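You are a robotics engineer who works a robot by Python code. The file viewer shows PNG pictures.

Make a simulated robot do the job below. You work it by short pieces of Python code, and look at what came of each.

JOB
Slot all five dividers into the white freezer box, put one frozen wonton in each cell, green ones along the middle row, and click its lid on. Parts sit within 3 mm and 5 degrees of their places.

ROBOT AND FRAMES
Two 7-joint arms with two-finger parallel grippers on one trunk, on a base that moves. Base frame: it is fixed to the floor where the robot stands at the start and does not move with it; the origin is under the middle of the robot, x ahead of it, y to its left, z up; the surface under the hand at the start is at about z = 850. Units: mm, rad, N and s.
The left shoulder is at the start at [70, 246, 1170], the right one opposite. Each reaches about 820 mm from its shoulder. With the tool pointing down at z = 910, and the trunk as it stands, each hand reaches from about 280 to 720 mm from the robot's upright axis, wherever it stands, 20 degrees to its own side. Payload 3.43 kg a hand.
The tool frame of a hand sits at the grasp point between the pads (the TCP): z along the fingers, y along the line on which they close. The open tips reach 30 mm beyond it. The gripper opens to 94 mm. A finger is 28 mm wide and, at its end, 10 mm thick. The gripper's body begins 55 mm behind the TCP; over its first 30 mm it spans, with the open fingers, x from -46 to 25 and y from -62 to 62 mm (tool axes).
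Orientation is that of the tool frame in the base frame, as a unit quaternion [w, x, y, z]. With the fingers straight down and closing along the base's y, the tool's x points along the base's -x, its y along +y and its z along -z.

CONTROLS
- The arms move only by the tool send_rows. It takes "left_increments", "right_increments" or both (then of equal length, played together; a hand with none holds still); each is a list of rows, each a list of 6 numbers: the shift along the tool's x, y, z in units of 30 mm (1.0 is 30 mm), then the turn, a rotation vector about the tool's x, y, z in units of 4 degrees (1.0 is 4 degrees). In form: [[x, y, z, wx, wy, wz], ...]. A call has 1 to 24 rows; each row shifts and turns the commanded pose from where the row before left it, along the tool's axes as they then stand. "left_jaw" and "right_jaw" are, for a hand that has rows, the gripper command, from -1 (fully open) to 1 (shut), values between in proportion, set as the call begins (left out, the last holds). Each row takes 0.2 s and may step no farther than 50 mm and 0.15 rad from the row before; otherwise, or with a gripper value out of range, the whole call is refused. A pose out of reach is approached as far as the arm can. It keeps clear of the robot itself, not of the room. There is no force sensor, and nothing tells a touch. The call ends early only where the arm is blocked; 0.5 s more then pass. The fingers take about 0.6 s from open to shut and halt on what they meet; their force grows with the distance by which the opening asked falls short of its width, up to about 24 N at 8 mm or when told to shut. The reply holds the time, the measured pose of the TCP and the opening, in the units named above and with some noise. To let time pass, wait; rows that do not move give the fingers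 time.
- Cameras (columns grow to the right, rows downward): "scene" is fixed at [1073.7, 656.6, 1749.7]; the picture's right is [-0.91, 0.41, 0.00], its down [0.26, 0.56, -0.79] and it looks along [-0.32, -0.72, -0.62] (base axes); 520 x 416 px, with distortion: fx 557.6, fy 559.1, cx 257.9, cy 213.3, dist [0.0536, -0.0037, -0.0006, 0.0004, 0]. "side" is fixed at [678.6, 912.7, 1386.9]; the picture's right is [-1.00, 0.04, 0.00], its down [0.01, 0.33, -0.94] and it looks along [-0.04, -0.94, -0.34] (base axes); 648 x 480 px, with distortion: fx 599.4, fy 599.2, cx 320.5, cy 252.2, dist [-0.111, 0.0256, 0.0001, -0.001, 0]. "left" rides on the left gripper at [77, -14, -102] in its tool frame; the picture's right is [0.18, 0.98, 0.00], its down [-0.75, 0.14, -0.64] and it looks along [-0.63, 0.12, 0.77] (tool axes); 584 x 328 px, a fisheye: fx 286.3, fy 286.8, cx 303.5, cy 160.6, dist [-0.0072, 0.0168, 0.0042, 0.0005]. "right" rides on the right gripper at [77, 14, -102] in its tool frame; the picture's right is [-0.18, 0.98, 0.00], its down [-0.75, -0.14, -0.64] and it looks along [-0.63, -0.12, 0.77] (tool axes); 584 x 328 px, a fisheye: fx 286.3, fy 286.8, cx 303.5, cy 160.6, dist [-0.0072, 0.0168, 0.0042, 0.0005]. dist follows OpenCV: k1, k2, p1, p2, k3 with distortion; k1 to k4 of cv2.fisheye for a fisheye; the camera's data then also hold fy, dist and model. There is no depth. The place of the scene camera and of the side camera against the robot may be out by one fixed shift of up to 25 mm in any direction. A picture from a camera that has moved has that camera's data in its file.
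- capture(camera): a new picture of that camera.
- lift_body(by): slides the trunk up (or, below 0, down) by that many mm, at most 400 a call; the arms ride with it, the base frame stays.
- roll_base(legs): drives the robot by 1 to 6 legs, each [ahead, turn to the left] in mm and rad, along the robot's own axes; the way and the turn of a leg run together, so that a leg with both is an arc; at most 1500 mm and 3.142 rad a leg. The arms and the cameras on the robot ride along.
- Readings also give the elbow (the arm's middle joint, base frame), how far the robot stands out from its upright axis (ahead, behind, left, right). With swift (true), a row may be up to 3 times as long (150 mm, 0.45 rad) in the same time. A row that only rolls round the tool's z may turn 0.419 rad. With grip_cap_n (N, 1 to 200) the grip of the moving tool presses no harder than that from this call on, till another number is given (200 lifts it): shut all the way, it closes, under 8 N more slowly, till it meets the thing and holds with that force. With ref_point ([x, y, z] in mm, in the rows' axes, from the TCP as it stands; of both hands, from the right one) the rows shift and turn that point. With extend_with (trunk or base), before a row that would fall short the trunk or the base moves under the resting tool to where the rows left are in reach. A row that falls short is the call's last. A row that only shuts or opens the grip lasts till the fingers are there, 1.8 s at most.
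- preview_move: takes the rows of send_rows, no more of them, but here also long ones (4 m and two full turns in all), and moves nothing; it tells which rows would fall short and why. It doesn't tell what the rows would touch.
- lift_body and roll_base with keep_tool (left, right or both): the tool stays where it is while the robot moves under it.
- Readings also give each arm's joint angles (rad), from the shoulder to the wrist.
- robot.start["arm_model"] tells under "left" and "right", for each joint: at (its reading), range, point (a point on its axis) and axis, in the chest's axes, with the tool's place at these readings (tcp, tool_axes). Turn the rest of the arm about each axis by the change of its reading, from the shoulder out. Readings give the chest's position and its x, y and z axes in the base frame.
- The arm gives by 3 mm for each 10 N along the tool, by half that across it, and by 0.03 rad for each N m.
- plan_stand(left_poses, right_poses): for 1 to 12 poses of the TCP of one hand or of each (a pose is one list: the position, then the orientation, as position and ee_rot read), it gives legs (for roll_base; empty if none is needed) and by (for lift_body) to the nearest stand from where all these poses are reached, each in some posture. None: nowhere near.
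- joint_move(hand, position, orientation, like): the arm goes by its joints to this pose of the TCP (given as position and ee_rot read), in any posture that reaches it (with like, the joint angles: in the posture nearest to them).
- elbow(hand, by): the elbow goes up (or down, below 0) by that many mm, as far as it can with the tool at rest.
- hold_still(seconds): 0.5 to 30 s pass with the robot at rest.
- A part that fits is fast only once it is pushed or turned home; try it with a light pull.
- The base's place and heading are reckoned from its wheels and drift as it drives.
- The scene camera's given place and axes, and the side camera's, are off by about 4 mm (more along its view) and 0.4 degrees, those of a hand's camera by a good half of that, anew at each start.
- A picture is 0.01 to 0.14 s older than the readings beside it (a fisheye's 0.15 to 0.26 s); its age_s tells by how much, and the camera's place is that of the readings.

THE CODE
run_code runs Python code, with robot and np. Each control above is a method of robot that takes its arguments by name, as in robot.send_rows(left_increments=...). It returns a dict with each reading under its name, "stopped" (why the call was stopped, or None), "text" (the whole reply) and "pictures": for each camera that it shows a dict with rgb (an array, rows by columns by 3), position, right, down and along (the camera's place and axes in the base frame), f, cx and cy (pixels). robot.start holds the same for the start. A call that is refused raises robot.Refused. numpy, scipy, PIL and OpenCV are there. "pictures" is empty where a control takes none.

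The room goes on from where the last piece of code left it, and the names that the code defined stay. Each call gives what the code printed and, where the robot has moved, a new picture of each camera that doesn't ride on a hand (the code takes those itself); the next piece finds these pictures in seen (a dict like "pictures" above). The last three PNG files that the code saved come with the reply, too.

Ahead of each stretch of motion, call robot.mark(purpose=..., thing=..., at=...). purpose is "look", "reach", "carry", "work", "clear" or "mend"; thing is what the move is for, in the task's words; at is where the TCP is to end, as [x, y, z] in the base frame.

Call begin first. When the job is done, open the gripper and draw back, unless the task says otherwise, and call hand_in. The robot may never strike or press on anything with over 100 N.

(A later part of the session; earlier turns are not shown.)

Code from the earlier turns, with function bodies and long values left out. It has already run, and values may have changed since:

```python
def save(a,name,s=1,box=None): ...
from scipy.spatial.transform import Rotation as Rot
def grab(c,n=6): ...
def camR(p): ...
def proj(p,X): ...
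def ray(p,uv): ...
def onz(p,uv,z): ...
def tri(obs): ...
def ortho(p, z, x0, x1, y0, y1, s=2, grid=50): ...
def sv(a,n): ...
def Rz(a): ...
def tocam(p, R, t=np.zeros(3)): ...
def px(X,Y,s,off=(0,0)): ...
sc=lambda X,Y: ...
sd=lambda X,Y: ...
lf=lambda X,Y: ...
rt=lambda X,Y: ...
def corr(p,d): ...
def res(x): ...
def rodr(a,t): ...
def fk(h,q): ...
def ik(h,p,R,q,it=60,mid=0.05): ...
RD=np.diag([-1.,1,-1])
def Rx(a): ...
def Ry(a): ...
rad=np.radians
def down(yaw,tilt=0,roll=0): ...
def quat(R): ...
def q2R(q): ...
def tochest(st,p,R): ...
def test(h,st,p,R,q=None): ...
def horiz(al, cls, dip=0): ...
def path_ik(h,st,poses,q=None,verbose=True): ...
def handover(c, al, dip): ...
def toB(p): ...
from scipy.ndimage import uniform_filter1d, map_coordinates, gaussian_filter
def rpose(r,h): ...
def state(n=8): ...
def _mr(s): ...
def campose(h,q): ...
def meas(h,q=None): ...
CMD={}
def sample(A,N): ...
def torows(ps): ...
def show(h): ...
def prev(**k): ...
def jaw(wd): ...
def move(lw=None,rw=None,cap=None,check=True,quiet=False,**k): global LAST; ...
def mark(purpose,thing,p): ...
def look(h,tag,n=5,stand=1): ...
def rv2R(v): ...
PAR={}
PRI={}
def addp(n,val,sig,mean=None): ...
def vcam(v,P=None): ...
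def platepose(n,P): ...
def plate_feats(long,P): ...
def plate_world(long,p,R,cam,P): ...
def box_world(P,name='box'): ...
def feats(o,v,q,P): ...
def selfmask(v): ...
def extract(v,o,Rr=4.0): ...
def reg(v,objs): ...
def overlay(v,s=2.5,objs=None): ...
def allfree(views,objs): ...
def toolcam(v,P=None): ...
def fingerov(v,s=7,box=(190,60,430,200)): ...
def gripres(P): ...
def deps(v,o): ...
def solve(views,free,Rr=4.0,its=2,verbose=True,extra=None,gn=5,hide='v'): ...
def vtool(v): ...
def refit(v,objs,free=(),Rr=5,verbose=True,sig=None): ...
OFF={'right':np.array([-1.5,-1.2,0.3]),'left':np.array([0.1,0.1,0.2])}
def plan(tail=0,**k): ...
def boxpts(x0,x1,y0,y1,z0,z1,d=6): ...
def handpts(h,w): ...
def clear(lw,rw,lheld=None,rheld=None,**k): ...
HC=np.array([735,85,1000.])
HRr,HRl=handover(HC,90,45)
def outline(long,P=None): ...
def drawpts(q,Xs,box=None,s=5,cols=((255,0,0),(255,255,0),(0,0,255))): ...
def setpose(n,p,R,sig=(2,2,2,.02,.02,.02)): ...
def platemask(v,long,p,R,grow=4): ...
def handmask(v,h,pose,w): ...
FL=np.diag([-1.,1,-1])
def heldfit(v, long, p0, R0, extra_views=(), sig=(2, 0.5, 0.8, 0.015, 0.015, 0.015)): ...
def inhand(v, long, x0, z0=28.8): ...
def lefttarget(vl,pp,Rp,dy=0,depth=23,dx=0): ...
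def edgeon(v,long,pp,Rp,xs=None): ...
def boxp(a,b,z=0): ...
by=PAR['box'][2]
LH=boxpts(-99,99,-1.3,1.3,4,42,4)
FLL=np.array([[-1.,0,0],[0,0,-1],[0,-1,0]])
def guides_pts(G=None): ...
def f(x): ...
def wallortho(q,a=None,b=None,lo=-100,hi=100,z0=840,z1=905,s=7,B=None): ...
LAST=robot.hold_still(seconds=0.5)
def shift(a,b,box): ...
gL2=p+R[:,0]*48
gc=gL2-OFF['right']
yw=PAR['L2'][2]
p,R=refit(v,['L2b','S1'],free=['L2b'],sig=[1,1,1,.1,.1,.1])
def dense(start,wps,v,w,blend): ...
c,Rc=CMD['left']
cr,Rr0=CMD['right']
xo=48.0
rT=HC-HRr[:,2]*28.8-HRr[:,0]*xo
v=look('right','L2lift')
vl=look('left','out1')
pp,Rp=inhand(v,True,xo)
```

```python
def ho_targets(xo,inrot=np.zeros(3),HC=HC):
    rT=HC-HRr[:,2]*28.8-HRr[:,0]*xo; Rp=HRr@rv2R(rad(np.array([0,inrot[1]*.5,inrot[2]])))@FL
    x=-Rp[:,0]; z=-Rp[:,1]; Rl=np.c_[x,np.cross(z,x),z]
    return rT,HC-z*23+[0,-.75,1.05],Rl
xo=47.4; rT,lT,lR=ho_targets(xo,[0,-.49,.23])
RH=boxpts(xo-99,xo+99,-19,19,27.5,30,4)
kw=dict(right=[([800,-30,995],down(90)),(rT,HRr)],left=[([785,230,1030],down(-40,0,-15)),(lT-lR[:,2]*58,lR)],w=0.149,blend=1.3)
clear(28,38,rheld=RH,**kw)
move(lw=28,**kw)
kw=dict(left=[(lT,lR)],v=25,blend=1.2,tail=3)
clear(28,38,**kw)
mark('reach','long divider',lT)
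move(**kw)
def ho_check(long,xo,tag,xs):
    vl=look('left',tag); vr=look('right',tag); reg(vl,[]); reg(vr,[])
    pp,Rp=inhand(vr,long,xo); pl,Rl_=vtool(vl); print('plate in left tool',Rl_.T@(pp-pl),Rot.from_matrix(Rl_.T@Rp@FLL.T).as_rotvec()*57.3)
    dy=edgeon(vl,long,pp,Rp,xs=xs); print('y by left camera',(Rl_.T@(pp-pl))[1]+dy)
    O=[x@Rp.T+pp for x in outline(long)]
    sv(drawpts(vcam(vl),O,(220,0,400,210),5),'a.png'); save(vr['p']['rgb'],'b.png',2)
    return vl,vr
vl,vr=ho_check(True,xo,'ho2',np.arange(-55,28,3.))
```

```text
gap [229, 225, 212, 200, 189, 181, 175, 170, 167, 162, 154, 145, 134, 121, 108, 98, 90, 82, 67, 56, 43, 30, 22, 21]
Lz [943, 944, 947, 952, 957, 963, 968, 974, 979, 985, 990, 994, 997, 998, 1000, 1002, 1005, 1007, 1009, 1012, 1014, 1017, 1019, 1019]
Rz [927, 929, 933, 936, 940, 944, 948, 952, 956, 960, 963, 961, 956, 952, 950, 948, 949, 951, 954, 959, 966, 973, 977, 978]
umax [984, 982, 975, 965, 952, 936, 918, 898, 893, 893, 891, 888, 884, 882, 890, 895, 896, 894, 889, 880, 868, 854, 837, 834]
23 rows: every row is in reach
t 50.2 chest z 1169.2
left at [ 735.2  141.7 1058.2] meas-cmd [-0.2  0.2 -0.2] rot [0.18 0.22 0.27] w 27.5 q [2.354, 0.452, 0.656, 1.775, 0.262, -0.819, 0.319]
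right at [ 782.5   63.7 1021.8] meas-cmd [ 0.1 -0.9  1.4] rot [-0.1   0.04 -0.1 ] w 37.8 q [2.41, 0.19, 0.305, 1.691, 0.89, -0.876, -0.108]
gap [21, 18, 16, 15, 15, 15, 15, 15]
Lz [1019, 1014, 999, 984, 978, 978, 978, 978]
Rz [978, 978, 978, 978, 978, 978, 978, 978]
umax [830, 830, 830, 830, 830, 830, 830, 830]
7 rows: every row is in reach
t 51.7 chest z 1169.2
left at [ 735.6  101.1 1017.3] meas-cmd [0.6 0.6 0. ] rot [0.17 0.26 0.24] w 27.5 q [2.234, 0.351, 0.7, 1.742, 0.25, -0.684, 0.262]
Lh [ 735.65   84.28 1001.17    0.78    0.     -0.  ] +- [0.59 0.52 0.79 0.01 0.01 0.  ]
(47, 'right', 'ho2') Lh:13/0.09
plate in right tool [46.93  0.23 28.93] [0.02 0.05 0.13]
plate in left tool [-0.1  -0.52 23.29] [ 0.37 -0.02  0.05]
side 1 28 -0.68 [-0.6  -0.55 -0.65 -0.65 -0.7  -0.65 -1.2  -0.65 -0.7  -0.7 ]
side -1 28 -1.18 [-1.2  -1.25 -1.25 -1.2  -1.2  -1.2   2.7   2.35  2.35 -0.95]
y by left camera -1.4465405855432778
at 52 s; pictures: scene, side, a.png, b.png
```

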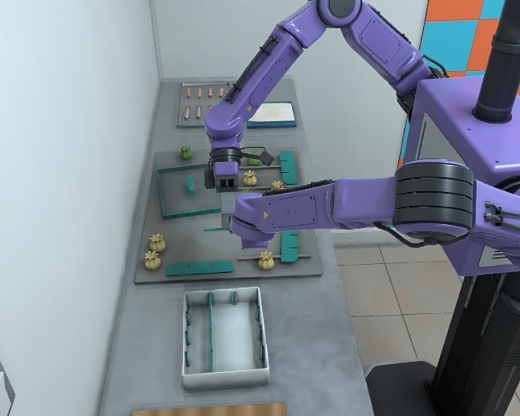

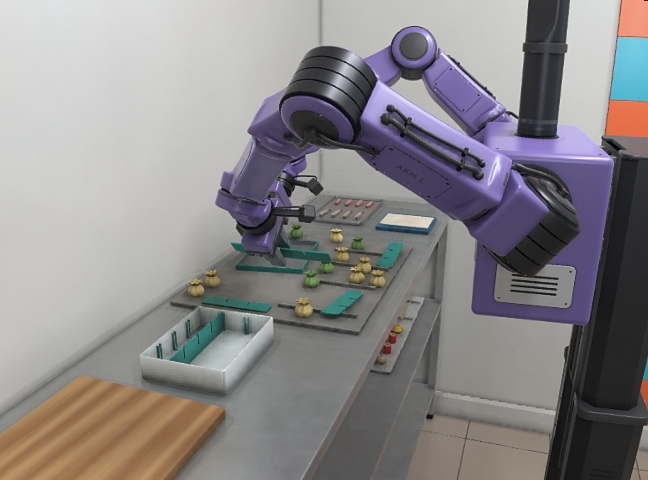

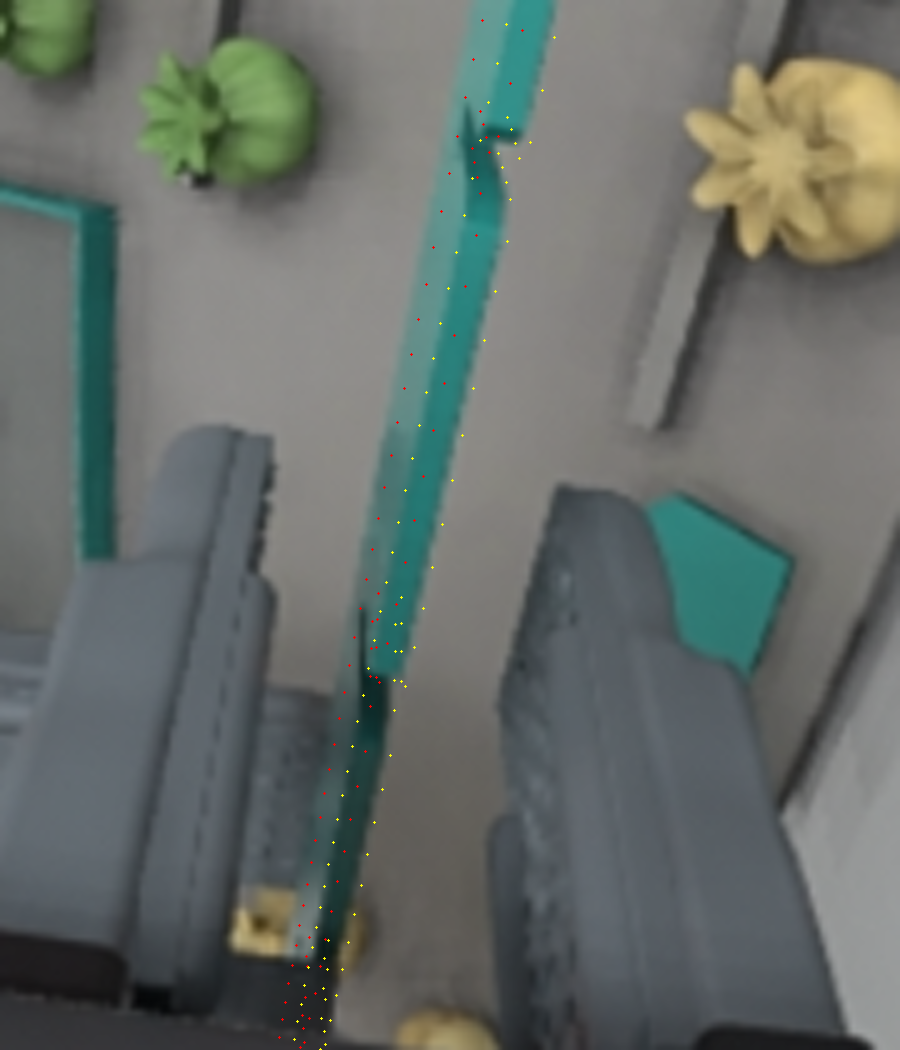

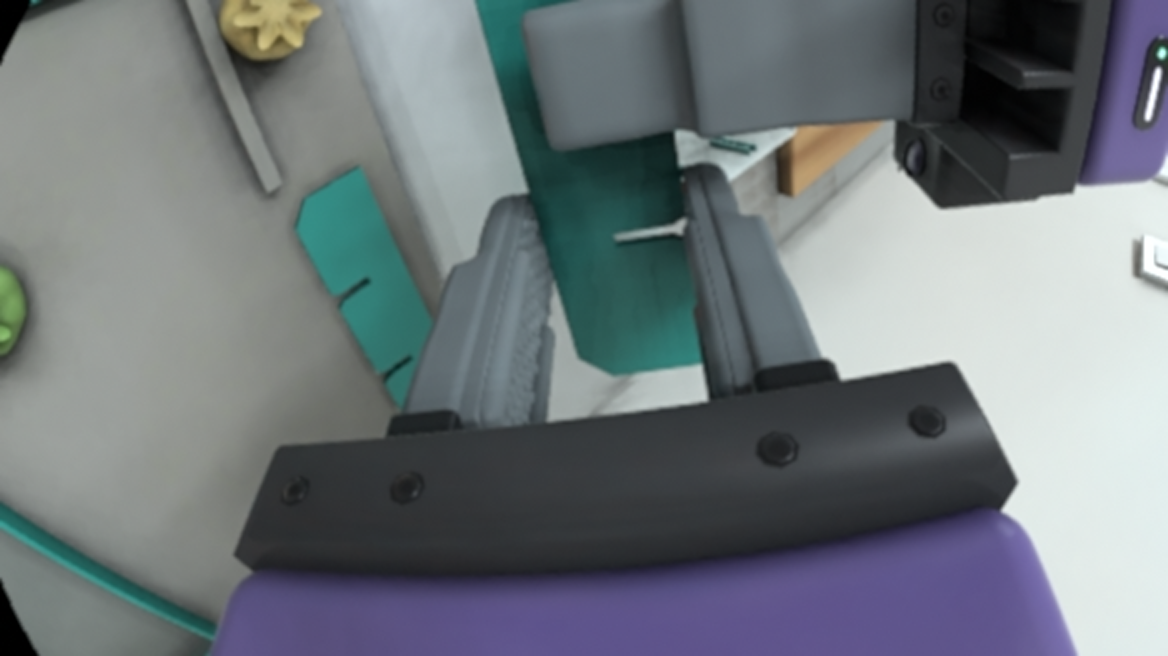

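```python
def ho_close(dy,thing):
    c,Rc=CMD['left']
    move(left=[(c+Rc[:,1]*dy,Rc)],lw=0,blend=.3,tail=1)
    w=LAST['left_gripper_width']
    if not 1.0<w<4.5: raise RuntimeError('left grip %s'%w)
    cr,Rr0=CMD['right']; mark('clear',thing,cr-Rr0[:,2]*45)
    move(right=[(cr,Rr0)],rw=54,blend=.3)
ho_close(-1.2,'long divider')
cr,Rr0=CMD['right']; cl,Rl0=CMD['left']
PAR['box'][:3]=[801.5,257.1,1.02]
hov=boxp(-25,0,948)+[-0.5,0.4,0]
p,R=platepose('S1',PAR); gS1=p-R[:,0]*46; gS1[2]=889.7; ywS=PAR['S1'][2]
kw=dict(right=[(cr-Rr0[:,2]*40,Rr0,22),([800,25,1040],down(0,0,20),None,4),(np.r_[(gS1-OFF['right'])[:2],955],down(ywS),None,7)],
        left=[(cl,Rl0,None,1.0),([745,150,1030],down(-12,0,-35)),([770,240,990],down(-65,0,-4)),(hov+[0,0,10],down(by-90)),(hov,down(by-90),5)],w=0.149,blend=1.2,tail=3)
clear(3,54,lheld=LH,**kw); prev(**kw)
```

```text
t 52.2 chest z 1169.2
left at [ 735.4  100.7 1018.5] meas-cmd [0.4 1.1 0.4] rot [0.12 0.2  0.14] w 2.6 q [2.236, 0.349, 0.7, 1.74, 0.25, -0.684, 0.264]
t 52.8 chest z 1169.2
right at [ 782.6   63.5 1020.9] meas-cmd [ 0.2 -1.2  0.6] rot [-0.02  0.13  0.16] w 53.5 q [2.407, 0.19, 0.305, 1.688, 0.888, -0.88, -0.108]
gap [8, 8, 16, 37, 54, 60, 61, 63, 64, 65, 69, 69, 68, 69, 68, 64, 63, 63, 63, 63]
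Lz [988, 988, 989, 993, 989, 979, 971, 964, 958, 953, 949, 943, 931, 920, 913, 908, 906, 906, 906, 906]
Rz [972, 977, 990, 999, 999, 999, 998, 998, 993, 983, 974, 964, 955, 946, 937, 928, 925, 925, 925, 925]
umax [834, 834, 836, 840, 842, 848, 856, 861, 862, 859, 853, 852, 853, 854, 855, 856, 856, 856, 856, 856]
19 rows: every row is in reach
at 53 s; pictures: scene, side
```

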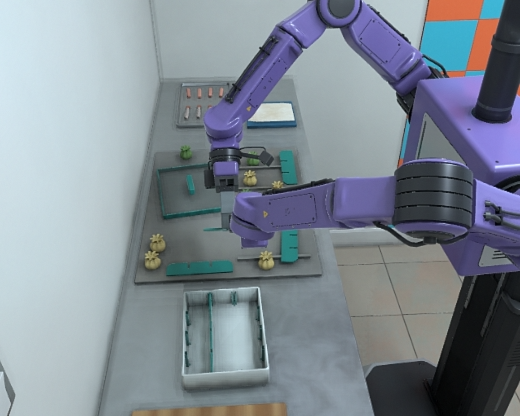

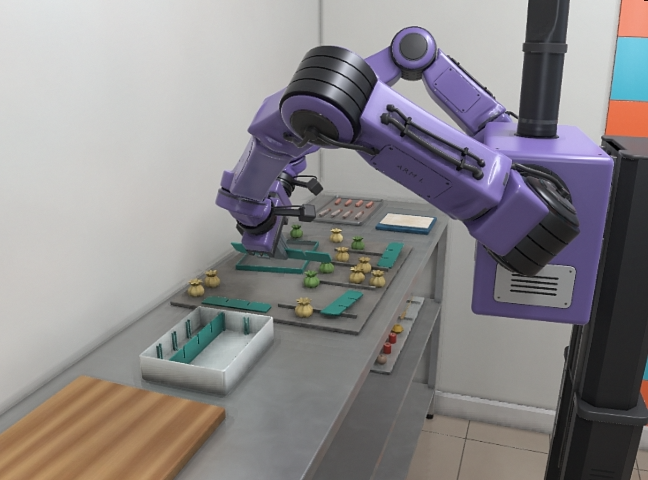

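```python
mark('carry','long divider',hov)
move(**kw)
vl=look('left','hov2'); vr=look('right','S1hover'); vd=look('side','hov2'); reg(vl,['box']); reg(vd,[])
pl,Rl_=vl['tool']; pp=pl+Rl_@[0,0,23.3]; Rp=Rl_@FLL
vl['mask']=platemask(vl,True,pp,Rp)
O=[x@Rp.T+pp for x in outline(True)]
def tips():
    return np.array([boxp(a-ny*s*4.5,b+nx*s*4.5,891.6) for (a,b,nx,ny) in [(sx*75,y,-sx,0) for sx in (-1,1) for y in (-50,0,50)]+[(x,sy*100,0,-sy) for sy in (-1,1) for x in (-25,25)] for s in (-1,1)])
sv(drawpts(vcam(vl),[tips(),np.vstack(O)],(150,0,480,210),4.5),'a.png'); save(vr['p']['rgb'],'b.png',2.5); sv(drawpts(vcam(vd),O,(170,280,260,370),9),'c.png')
```

```text
19 rows: every row is in reach
t 57.5 chest z 1170.0
left at [776.6 257.3 947.4] meas-cmd [ 0.6  0.3 -0.6] rot [0.09 0.12 0.23] w 2.6 q [2.194, 0.276, 0.602, 1.567, -0.506, -1.122, -0.576]
right at [807.3  49.  956.6] meas-cmd [-0.2 -0.2  1.6] rot [0.15 0.09 0.15] w 53.5 q [2.271, -0.145, 0.34, 1.386, 0.073, -1.051, 0.791]
at 58 s; pictures: scene, side, a.png, b.png, c.png
```

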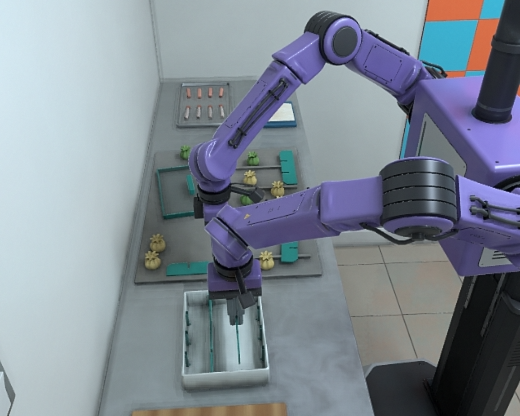

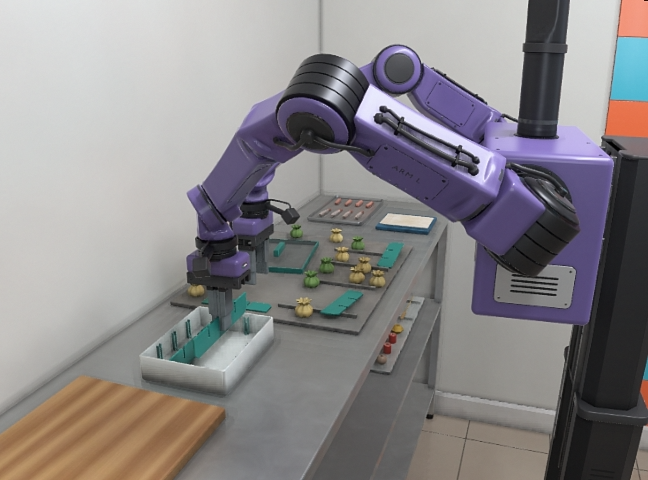

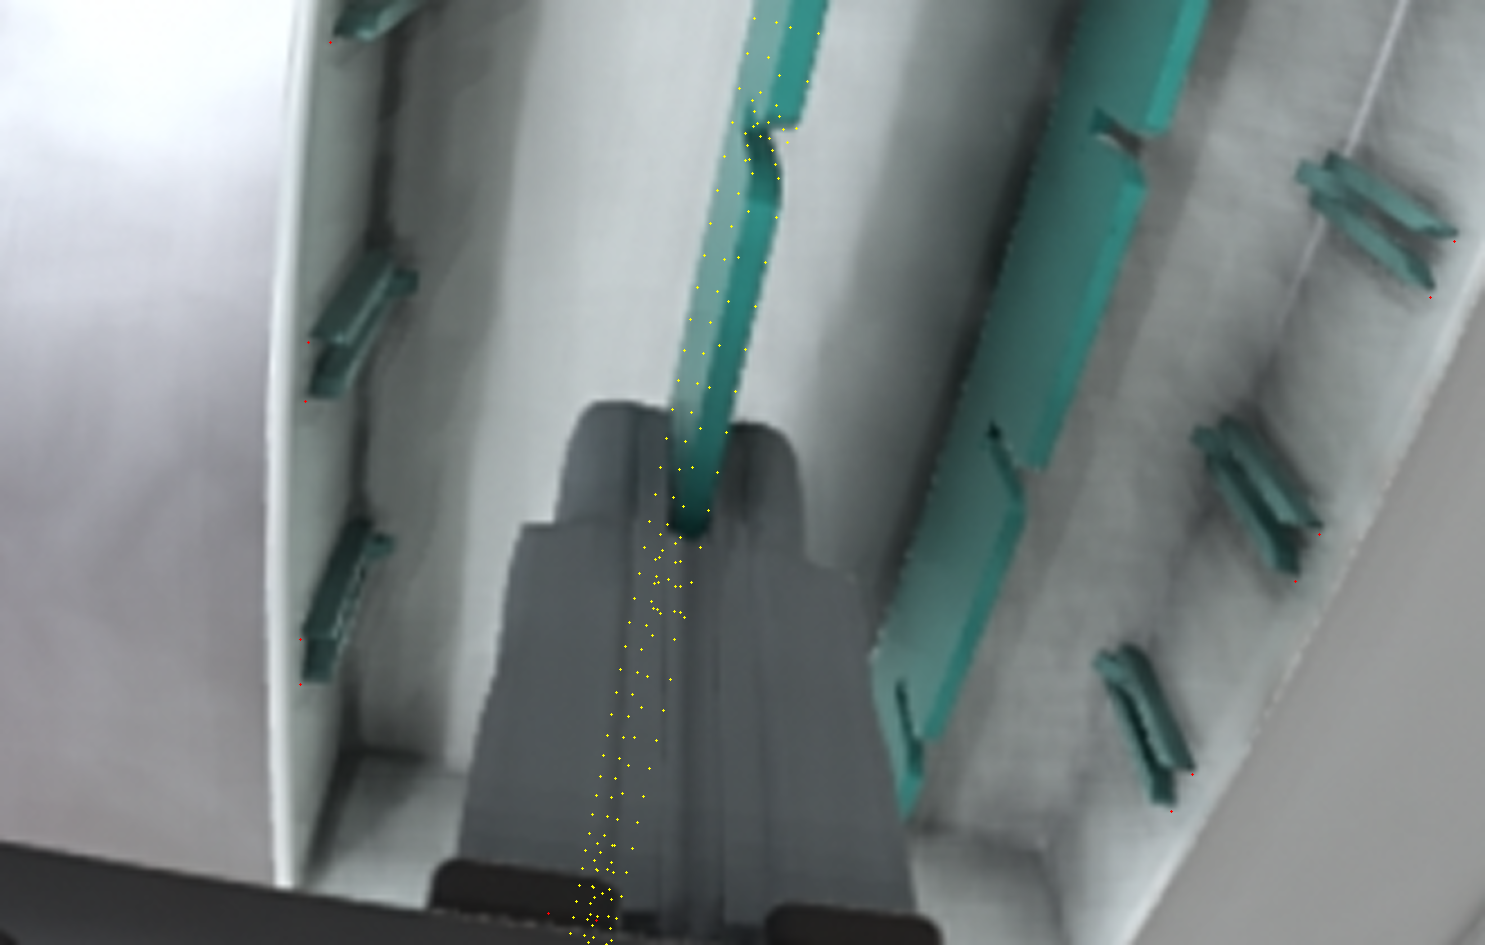

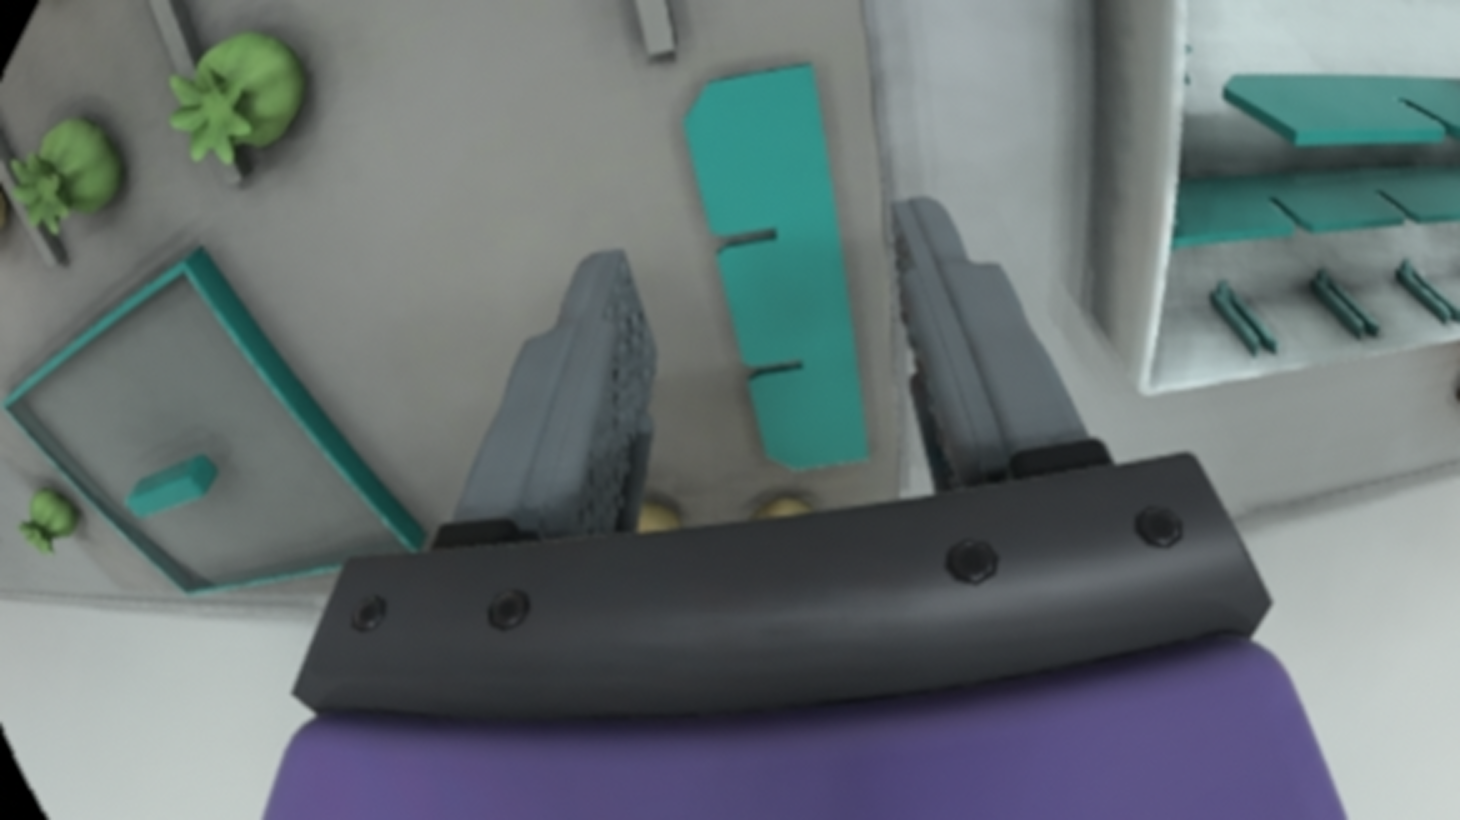

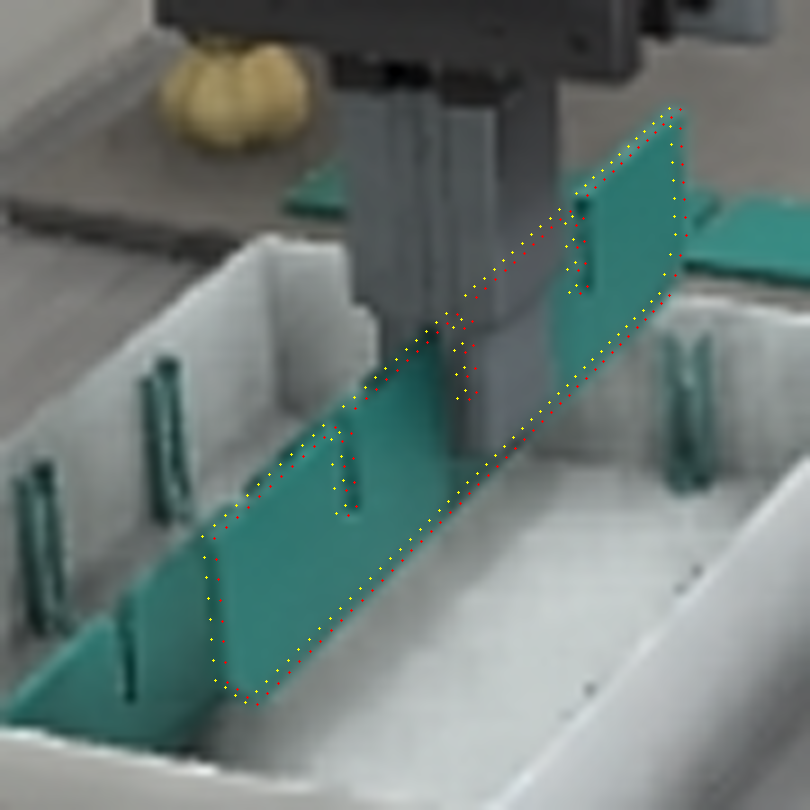

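```python
def aim_plate(v,n,xo,others=(),dz=0):
    # refit plate n relative to this view; give the cmd pose that puts the tips beside it
    addp(n+'t',PAR[n],PRI[n][1] if n in('S2','S3') else [6,6,3,.02,.02])
    if n in('S2','S3'): PRI[n+'t']=(PAR[n].copy(),np.array([6,6,3,.6,.4]))
    p,R=refit(v,[n+'t']+list(others),free=[n+'t'],sig=[.7,.7,.7,.07,.07,.07])
    pp,Rp=platepose(n+'t',PAR); return pp,Rp,p-v['cmd'][0]
pp,Rp,off=aim_plate(vr,'S1',-46); print(pp,off)
g=pp-Rp[:,0]*46; gc=g-off; gc[2]=889.3; yw=PAR['S1t'][2]
c,Rc=CMD['left']; tgt=np.array([c[0]+.2,c[1]+.4,896.3]); Ri=down(by-90-.12)
kw=dict(left=[(np.r_[tgt[:2],942],Ri,6),(tgt+[0,0,8],Ri,10),(tgt,Ri,5)],right=[(gc+[0,0,12],down(yw)),(gc,down(yw),6)],blend=1.0,tail=2)
clear(3,54,**kw)
mark('work','long divider',tgt)
move(**kw)
vl=look('left','in2'); refit(vl,['box'],sig=[1.5,1.5,1.5,.1,.1,.15])
v=look('right','S1down'); pp,Rp,off=aim_plate(v,'S1',-46); print('tcp in plate',Rp.T@(vtool(v)[0]-pp))
vd=look('side','in2')
save(vl['p']['rgb'],'a.png',2); sv(overlay(v,2),'b.png'); save(vd['p']['rgb'],'c.png',6,(130,270,290,400))
```

```text
v49 [-0.   -0.   -0.57  0.    0.01 -0.  ] +- [0.7  0.7  0.36 0.07 0.07 0.07]
S1t [852.5   48.81   0.64  -0.     0.  ] +- [0.73 0.71 0.14 0.02 0.02]
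(49, 'right', 'S1hover') S1t:52/0.09
true-cmd [-0.22 -0.16  1.03] [0.15 0.1  0.15]
[852.5   48.81 861.27] [-0.22 -0.16  1.03]
gap [100, 100, 101, 101, 101, 101, 101, 101, 101, 101, 101]
Lz [918, 916, 909, 900, 890, 881, 873, 868, 866, 866, 866]
Rz [925, 920, 902, 881, 870, 866, 863, 860, 859, 859, 859]
umax [856, 856, 856, 855, 855, 855, 855, 855, 855, 855, 855]
10 rows: every row is in reach
t 60.3 chest z 1169.6
left at [776.6 257.5 901.1] meas-cmd [0.4 0.  4.8] rot [ 0.17 -0.13  0.22] w 2.6 q [2.098, 0.241, 0.569, 1.536, -0.569, -1.016, -0.599]
right at [805.9  47.8 890. ] meas-cmd [-0.8 -0.6  0.7] rot [0.25 0.05 0.2 ] w 53.5 q [2.128, -0.18, 0.295, 1.349, 0.026, -0.92, 0.75]
v51 [ 0.87  0.01 -1.51 -0.01  0.    0.06] +- [0.14 1.5  0.2  0.09 0.1  0.13]
(51, 'left', 'in2') box:18/0.19
true-cmd [1.27 0.06 3.28] [ 0.16 -0.13  0.27]
v52 [-0.01 -0.    0.47 -0.   -0.   -0.  ] +- [0.7  0.7  0.36 0.07 0.07 0.07]
S1t [853.01  48.98   0.63  -0.     0.  ] +- [0.72 0.71 0.18 0.02 0.02]
(52, 'right', 'S1down') S1t:31/0.09
true-cmd [-0.82 -0.64  1.15] [0.25 0.04 0.2 ]
tcp in plate [-47.11  -0.64  29.18]
at 60 s; pictures: scene, side, a.png, b.png, c.png
```

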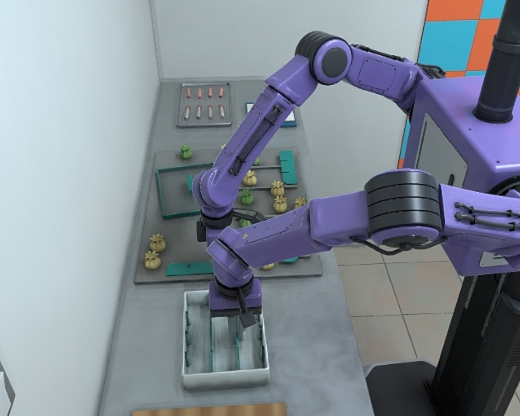

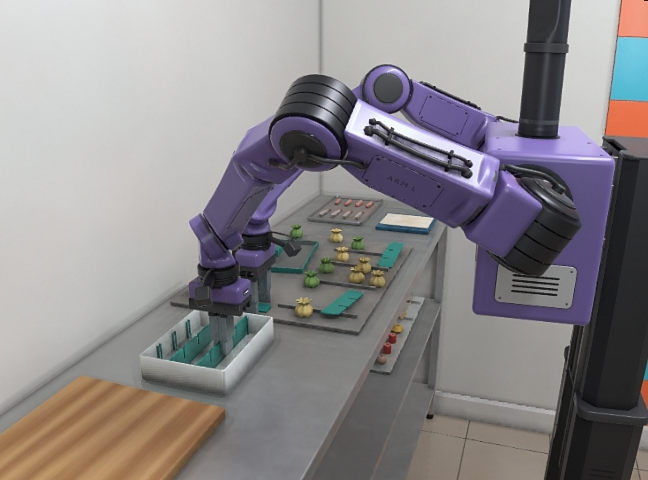

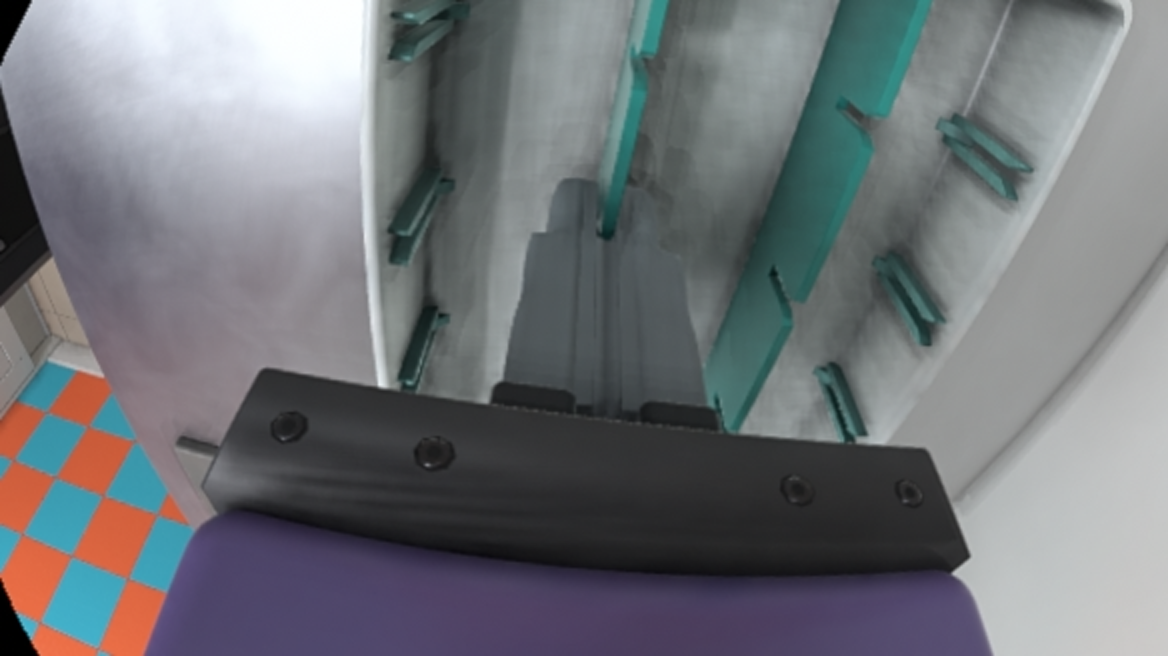

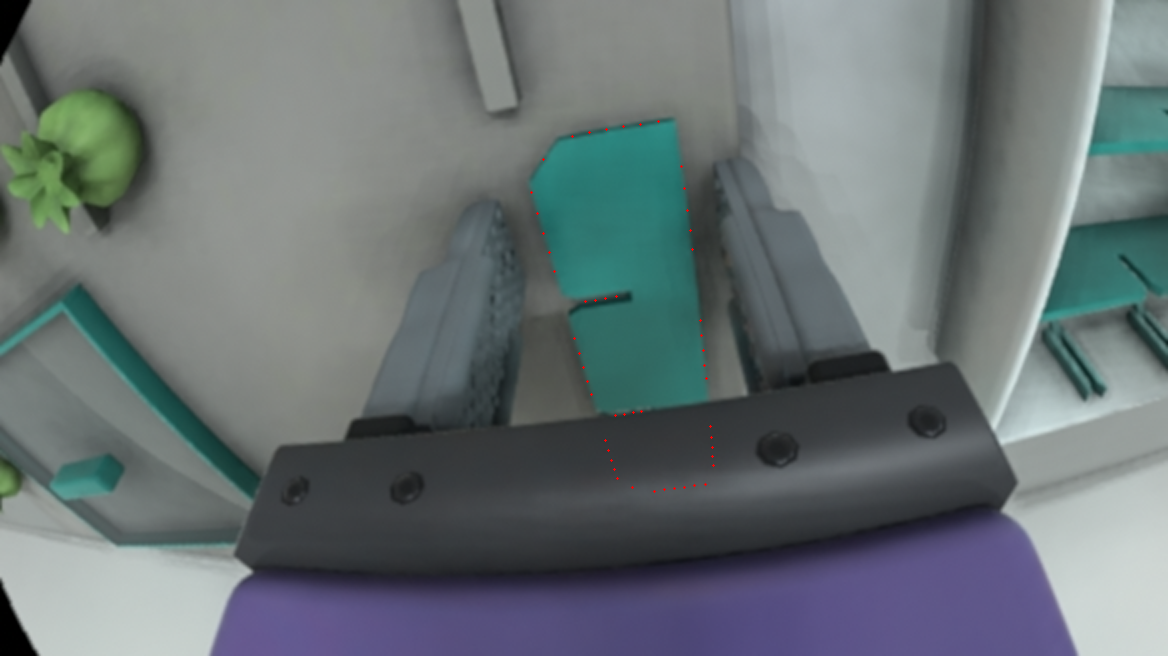

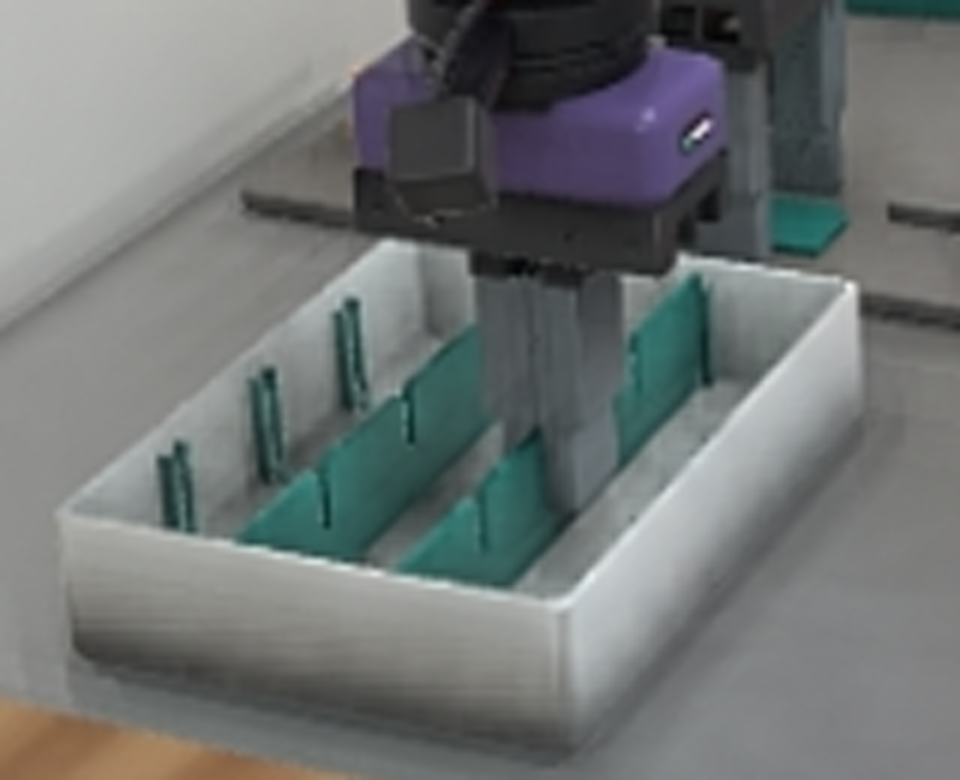

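```python
c,Rc=CMD['left']; cr,Rr0=CMD['right']
mark('reach','short divider',cr)
move(left=[(np.r_[c[:2],898.],Rc,2)],right=[(cr+[0,.4,0],Rr0)],lw=16,rw=0,blend=.3,nmin=1)
assert 35<LAST['right_gripper_width']<40
c,Rc=CMD['left']; cr,Rr0=CMD['right']
xo=-47.1; rT,lT,lR=ho_targets(xo)
mark('carry','short divider',rT)
move(left=[(c+[0,0,40],Rc,22),(c+[-3,0,85],down(-78))],right=[(cr+[0,0,15],Rr0,12),(cr+[0,0,50],Rr0),(cr+[-8,0,72],down(0,0,5))],blend=1.3)
v=look('right','S1lift'); reg(v,[]); vl=look('left','out2'); pp,Rp=inhand(v,False,xo)
save(v['p']['rgb'],'a.png',2); save(vl['p']['rgb'],'b.png',2)
```

```text
t 62.4 chest z 1169.8
left at [776.3 257.3 898.4] meas-cmd [ 0.1 -0.1  0.4] rot [ 0.15 -0.1   0.21] w 16.6 q [2.096, 0.241, 0.565, 1.541, -0.574, -1.007, -0.599]
right at [805.9  48.  889.5] meas-cmd [-0.8 -0.9  0.2] rot [-0.12  0.11 -0.3 ] w 37.3 q [2.129, -0.187, 0.293, 1.347, 0.03, -0.923, 0.761]
5 rows: every row is in reach
t 63.9 chest z 1169.7
left at [772.9 257.6 981.7] meas-cmd [-0.3  0.1 -1.3] rot [ 0.05  0.01 -0.02] w 16.6 q [2.292, 0.265, 0.578, 1.593, -0.412, -1.162, -0.412]
right at [798.4  49.8 961.2] meas-cmd [-0.3  0.9 -0.1] rot [ 0.02  0.1  -0.  ] w 37.3 q [2.311, -0.084, 0.361, 1.468, 0.091, -0.977, 0.737]
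Sh [843.02  52.33 932.5    0.09  -0.    -0.  ] +- [0.6  0.18 0.62 0.01 0.02 0.01]
(54, 'right', 'S1lift') Sh:16/0.05
plate in right tool [-44.62   0.02  28.75] [ 0.01 -0.29  0.04]
at 64 s; pictures: scene, side, a.png, b.png
```

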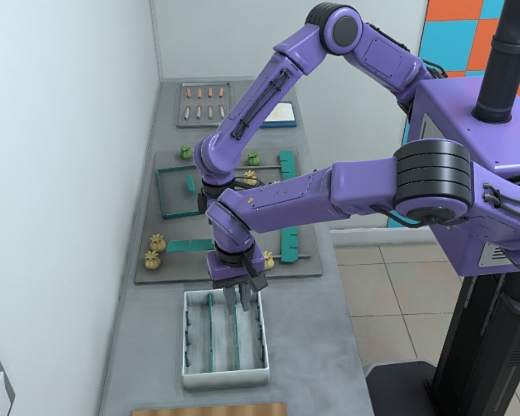

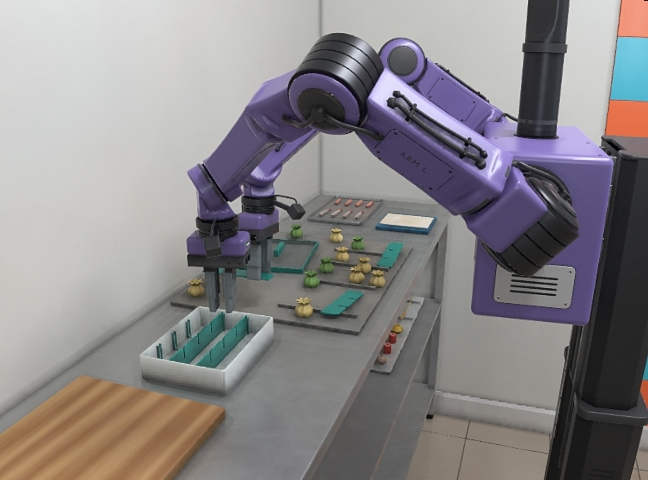

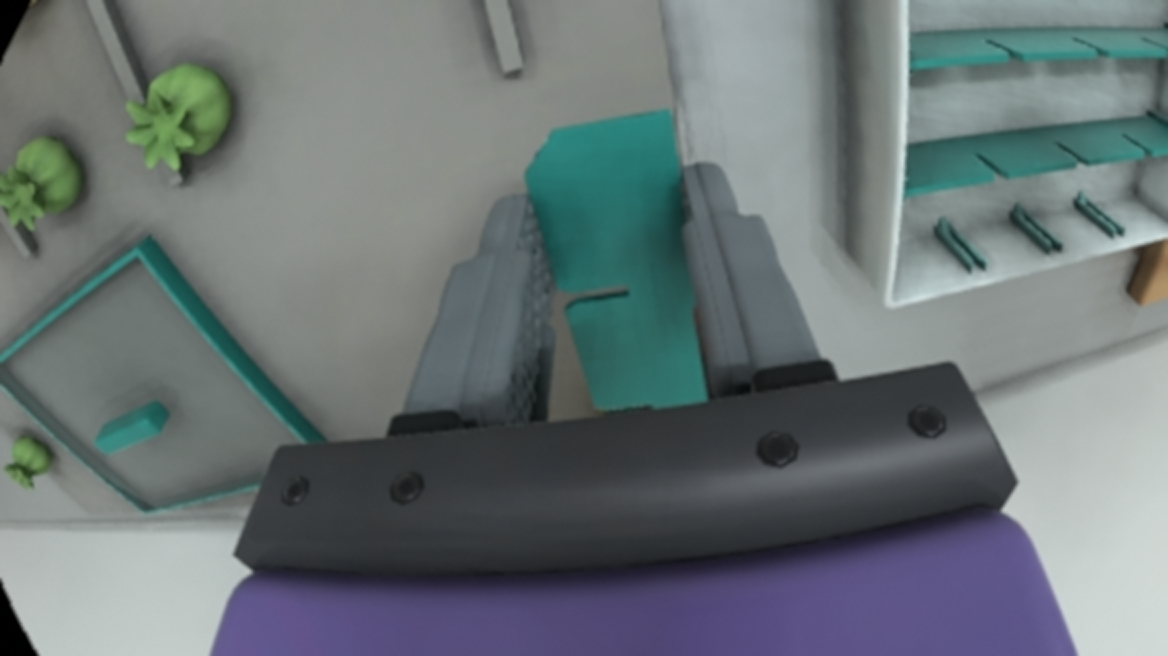

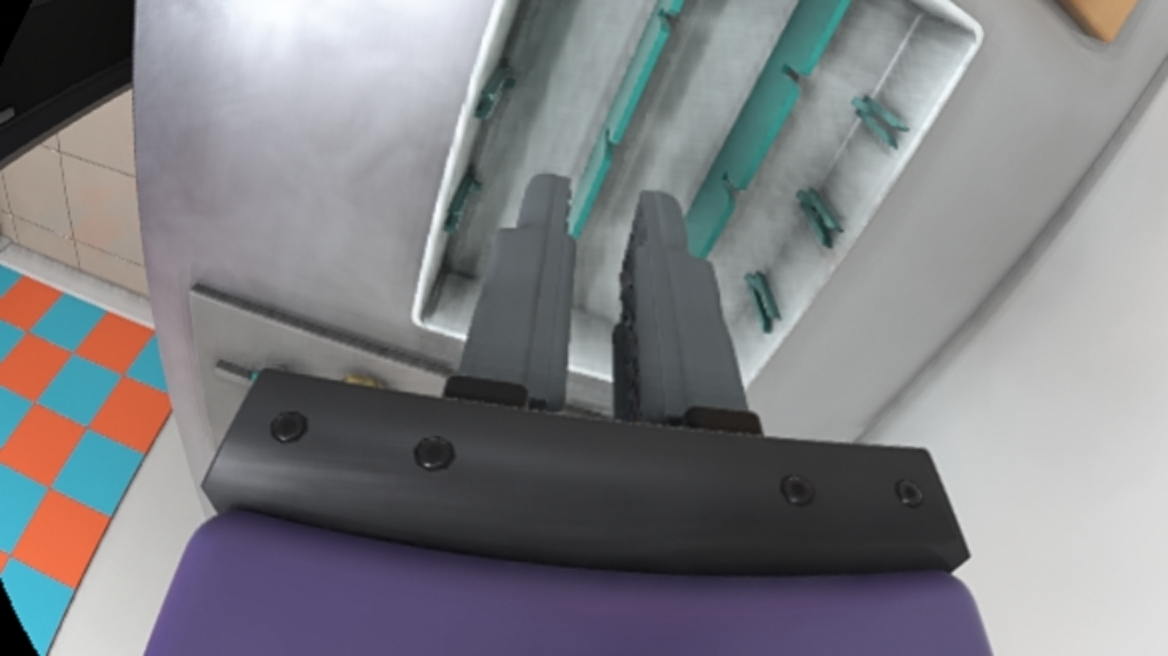

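```python
def ho_targets(xo,inrot=np.zeros(3),HC=HC,dy=0):
    rT=HC-HRr[:,2]*28.8-HRr[:,0]*xo; Rp=HRr@rv2R(rad(np.array([0,inrot[1]*.5,inrot[2]])))@FL
    x=-Rp[:,0]; z=-Rp[:,1]; Rl=np.c_[x,np.cross(z,x),z]
    return rT,HC-z*23+[0,-.75,1.05]+Rl[:,1]*dy,Rl
xo=-44.6; rT,lT,lR=ho_targets(xo,[0,-.29,.04],dy=-.4)
RH=boxpts(xo-74,xo+74,-19,19,27.5,30,4)
kw=dict(right=[(rT,HRr,None,8),(rT,HRr,None,5)],left=[([760,225,1040],down(-35,0,-20)),(lT-lR[:,2]*62,lR),(lT,lR,22)],w=0.149,blend=1.6,tail=3)
clear(28,38,rheld=RH,**kw)
mark('carry','short divider',rT)
move(lw=28,**kw)
vl,vr=ho_check(False,xo,'ho3',np.arange(-18,50,3.))
```

```text
gap [103, 101, 92, 85, 84, 85, 87, 82, 67, 51, 37, 23, 15, 11, 11, 11, 11, 11, 11]
Lz [953, 955, 963, 972, 981, 990, 999, 1005, 1008, 1012, 1016, 1020, 1013, 997, 983, 979, 979, 979, 979]
Rz [929, 930, 935, 940, 945, 951, 957, 964, 971, 976, 978, 978, 978, 978, 978, 978, 978, 978, 978]
umax [917, 914, 902, 889, 876, 869, 870, 864, 851, 835, 815, 809, 809, 809, 809, 809, 809, 809, 809]
18 rows: every row is in reach
t 67.5 chest z 1169.6
left at [ 735.3  100.6 1017. ] meas-cmd [ 0.3  0.4 -0.6] rot [0.02 0.03 0.09] w 27.6 q [2.251, 0.333, 0.681, 1.744, 0.295, -0.677, 0.227]
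right at [ 689.8   64.  1022.1] meas-cmd [-0.6 -0.7  1.7] rot [ 0.19 -0.15 -0.31] w 37.3 q [2.428, 0.611, 0.565, 2.08, 0.084, -0.518, 0.307]
Sh [ 734.53   84.33 1002.24    0.79   -0.01   -0.01] +- [0.6  0.39 0.57 0.01 0.02 0.01]
(57, 'right', 'ho3') Sh:14/0.11
plate in right tool [-44.52   0.37  28.69] [-0.01 -0.15  0.07]
plate in left tool [ 0.76 -1.06 21.98] [-0.17  0.19  0.41]
side 1 19 0.95 [0.9  1.   0.9  0.85 1.   0.95 1.05]
side -1 20 4.15 [4.35 4.1  4.   4.25 4.25 0.45 0.6 ]
y by left camera 1.4857602368512361
at 68 s; pictures: scene, side, a.png, b.png
```

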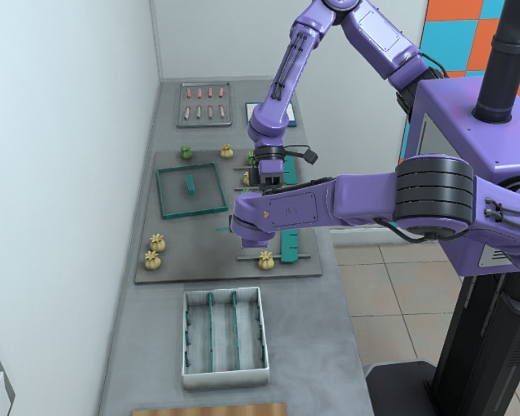

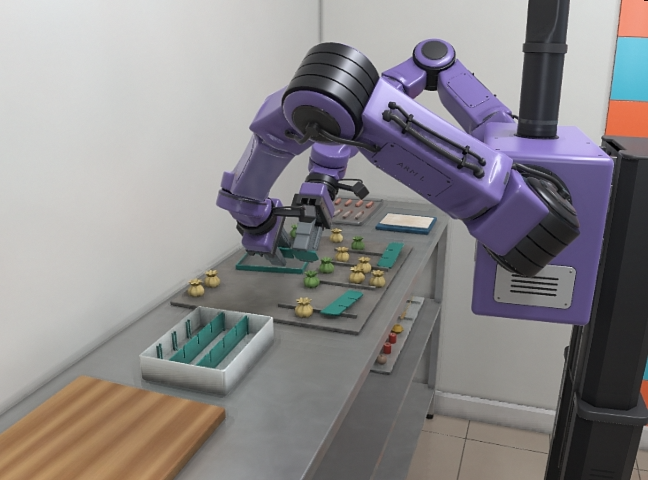

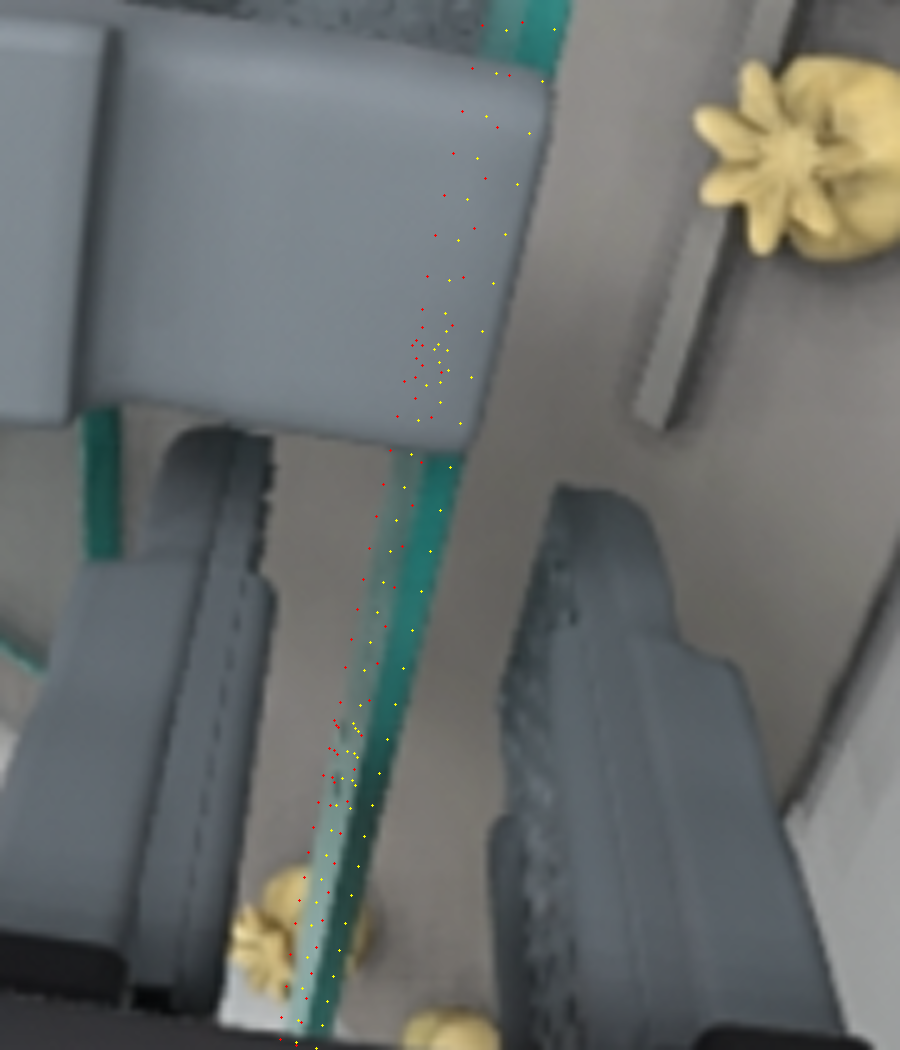

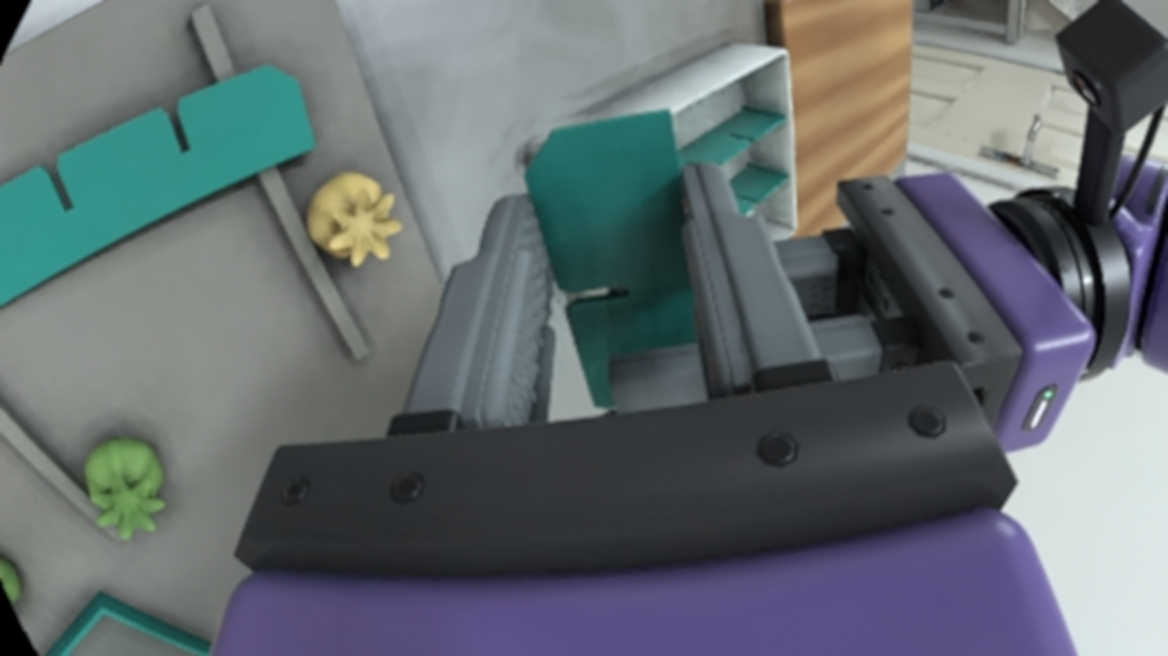

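```python
ho_close(-0.2,'short divider')
cr,Rr0=CMD['right']; cl,Rl0=CMD['left']
PAR['box'][:3]=[801.5,257.6,1.02]
hov=boxp(0,50,948)+[0.5,0,0]
pp,Rp=platepose('S2',PAR); RS=Rp@FL; gS2=pp+Rp[:,0]*45-RS[:,2]*28.0; print(gS2)
SH=boxpts(-74,74,-1.3,1.3,4,42,4)
kw=dict(right=[(cr-Rr0[:,2]*40,Rr0,22),([655,-25,1030],down(-45,0,15)),(gS2-RS[:,2]*62+[.5,.7,0],RS)],
        left=[(cl,Rl0,None,1.0),([755,170,1030],down(0,0,-33)),([795,285,990],down(by,0,-4)),(hov+[0,0,10],down(by)),(hov,down(by),5)],w=0.149,blend=1.2,tail=3)
clear(3,54,lheld=SH,**kw)
mark('carry','short divider',hov)
move(**kw)
vl=look('left','hov3'); vr=look('right','S2hover'); vd=look('side','hov3'); reg(vl,['box']); reg(vd,[])
pl,Rl_=vl['tool']; pp=pl+Rl_@[0.5,0,22.5]; Rp=Rl_@FLL
vl['mask']=platemask(vl,False,pp,Rp)
O=[x@Rp.T+pp for x in outline(False)]
def longs():
    return np.vstack([x[x[:,1]>-1]@(Rz(rad(by-90))@RD@FLL).T+boxp(a,0,876.1) for a in (-25,25) for x in outline(True)])
sv(drawpts(vcam(vl),[np.vstack([tips(),longs()]),np.vstack(O)],(100,0,450,210),4.2),'a.png'); save(vr['p']['rgb'],'b.png',2.5); sv(drawpts(vcam(vd),O,(140,280,260,370),9),'c.png')
```

```text
t 68.3 chest z 1169.6
left at [ 735.5  100.5 1016.9] meas-cmd [ 0.5  0.4 -0.8] rot [0.02 0.07 0.14] w 5.9 q [2.25, 0.333, 0.681, 1.742, 0.295, -0.679, 0.227]
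Traceback (most recent call last):
  File "code53", line 2, in <module>
    ho_close(-0.2,'short divider')
    ~~~~~~~~^^^^^^^^^^^^^^^^^^^^^^
  File "code48", line 6, in ho_close
    if not 1.0<w<4.5: raise RuntimeError('left grip %s'%w)
                      ^^^^^^^^^^^^^^^^^^^^^^^^^^^^^^^^^^^^
RuntimeError: left grip 5.9
at 68 s; pictures: scene, side
```

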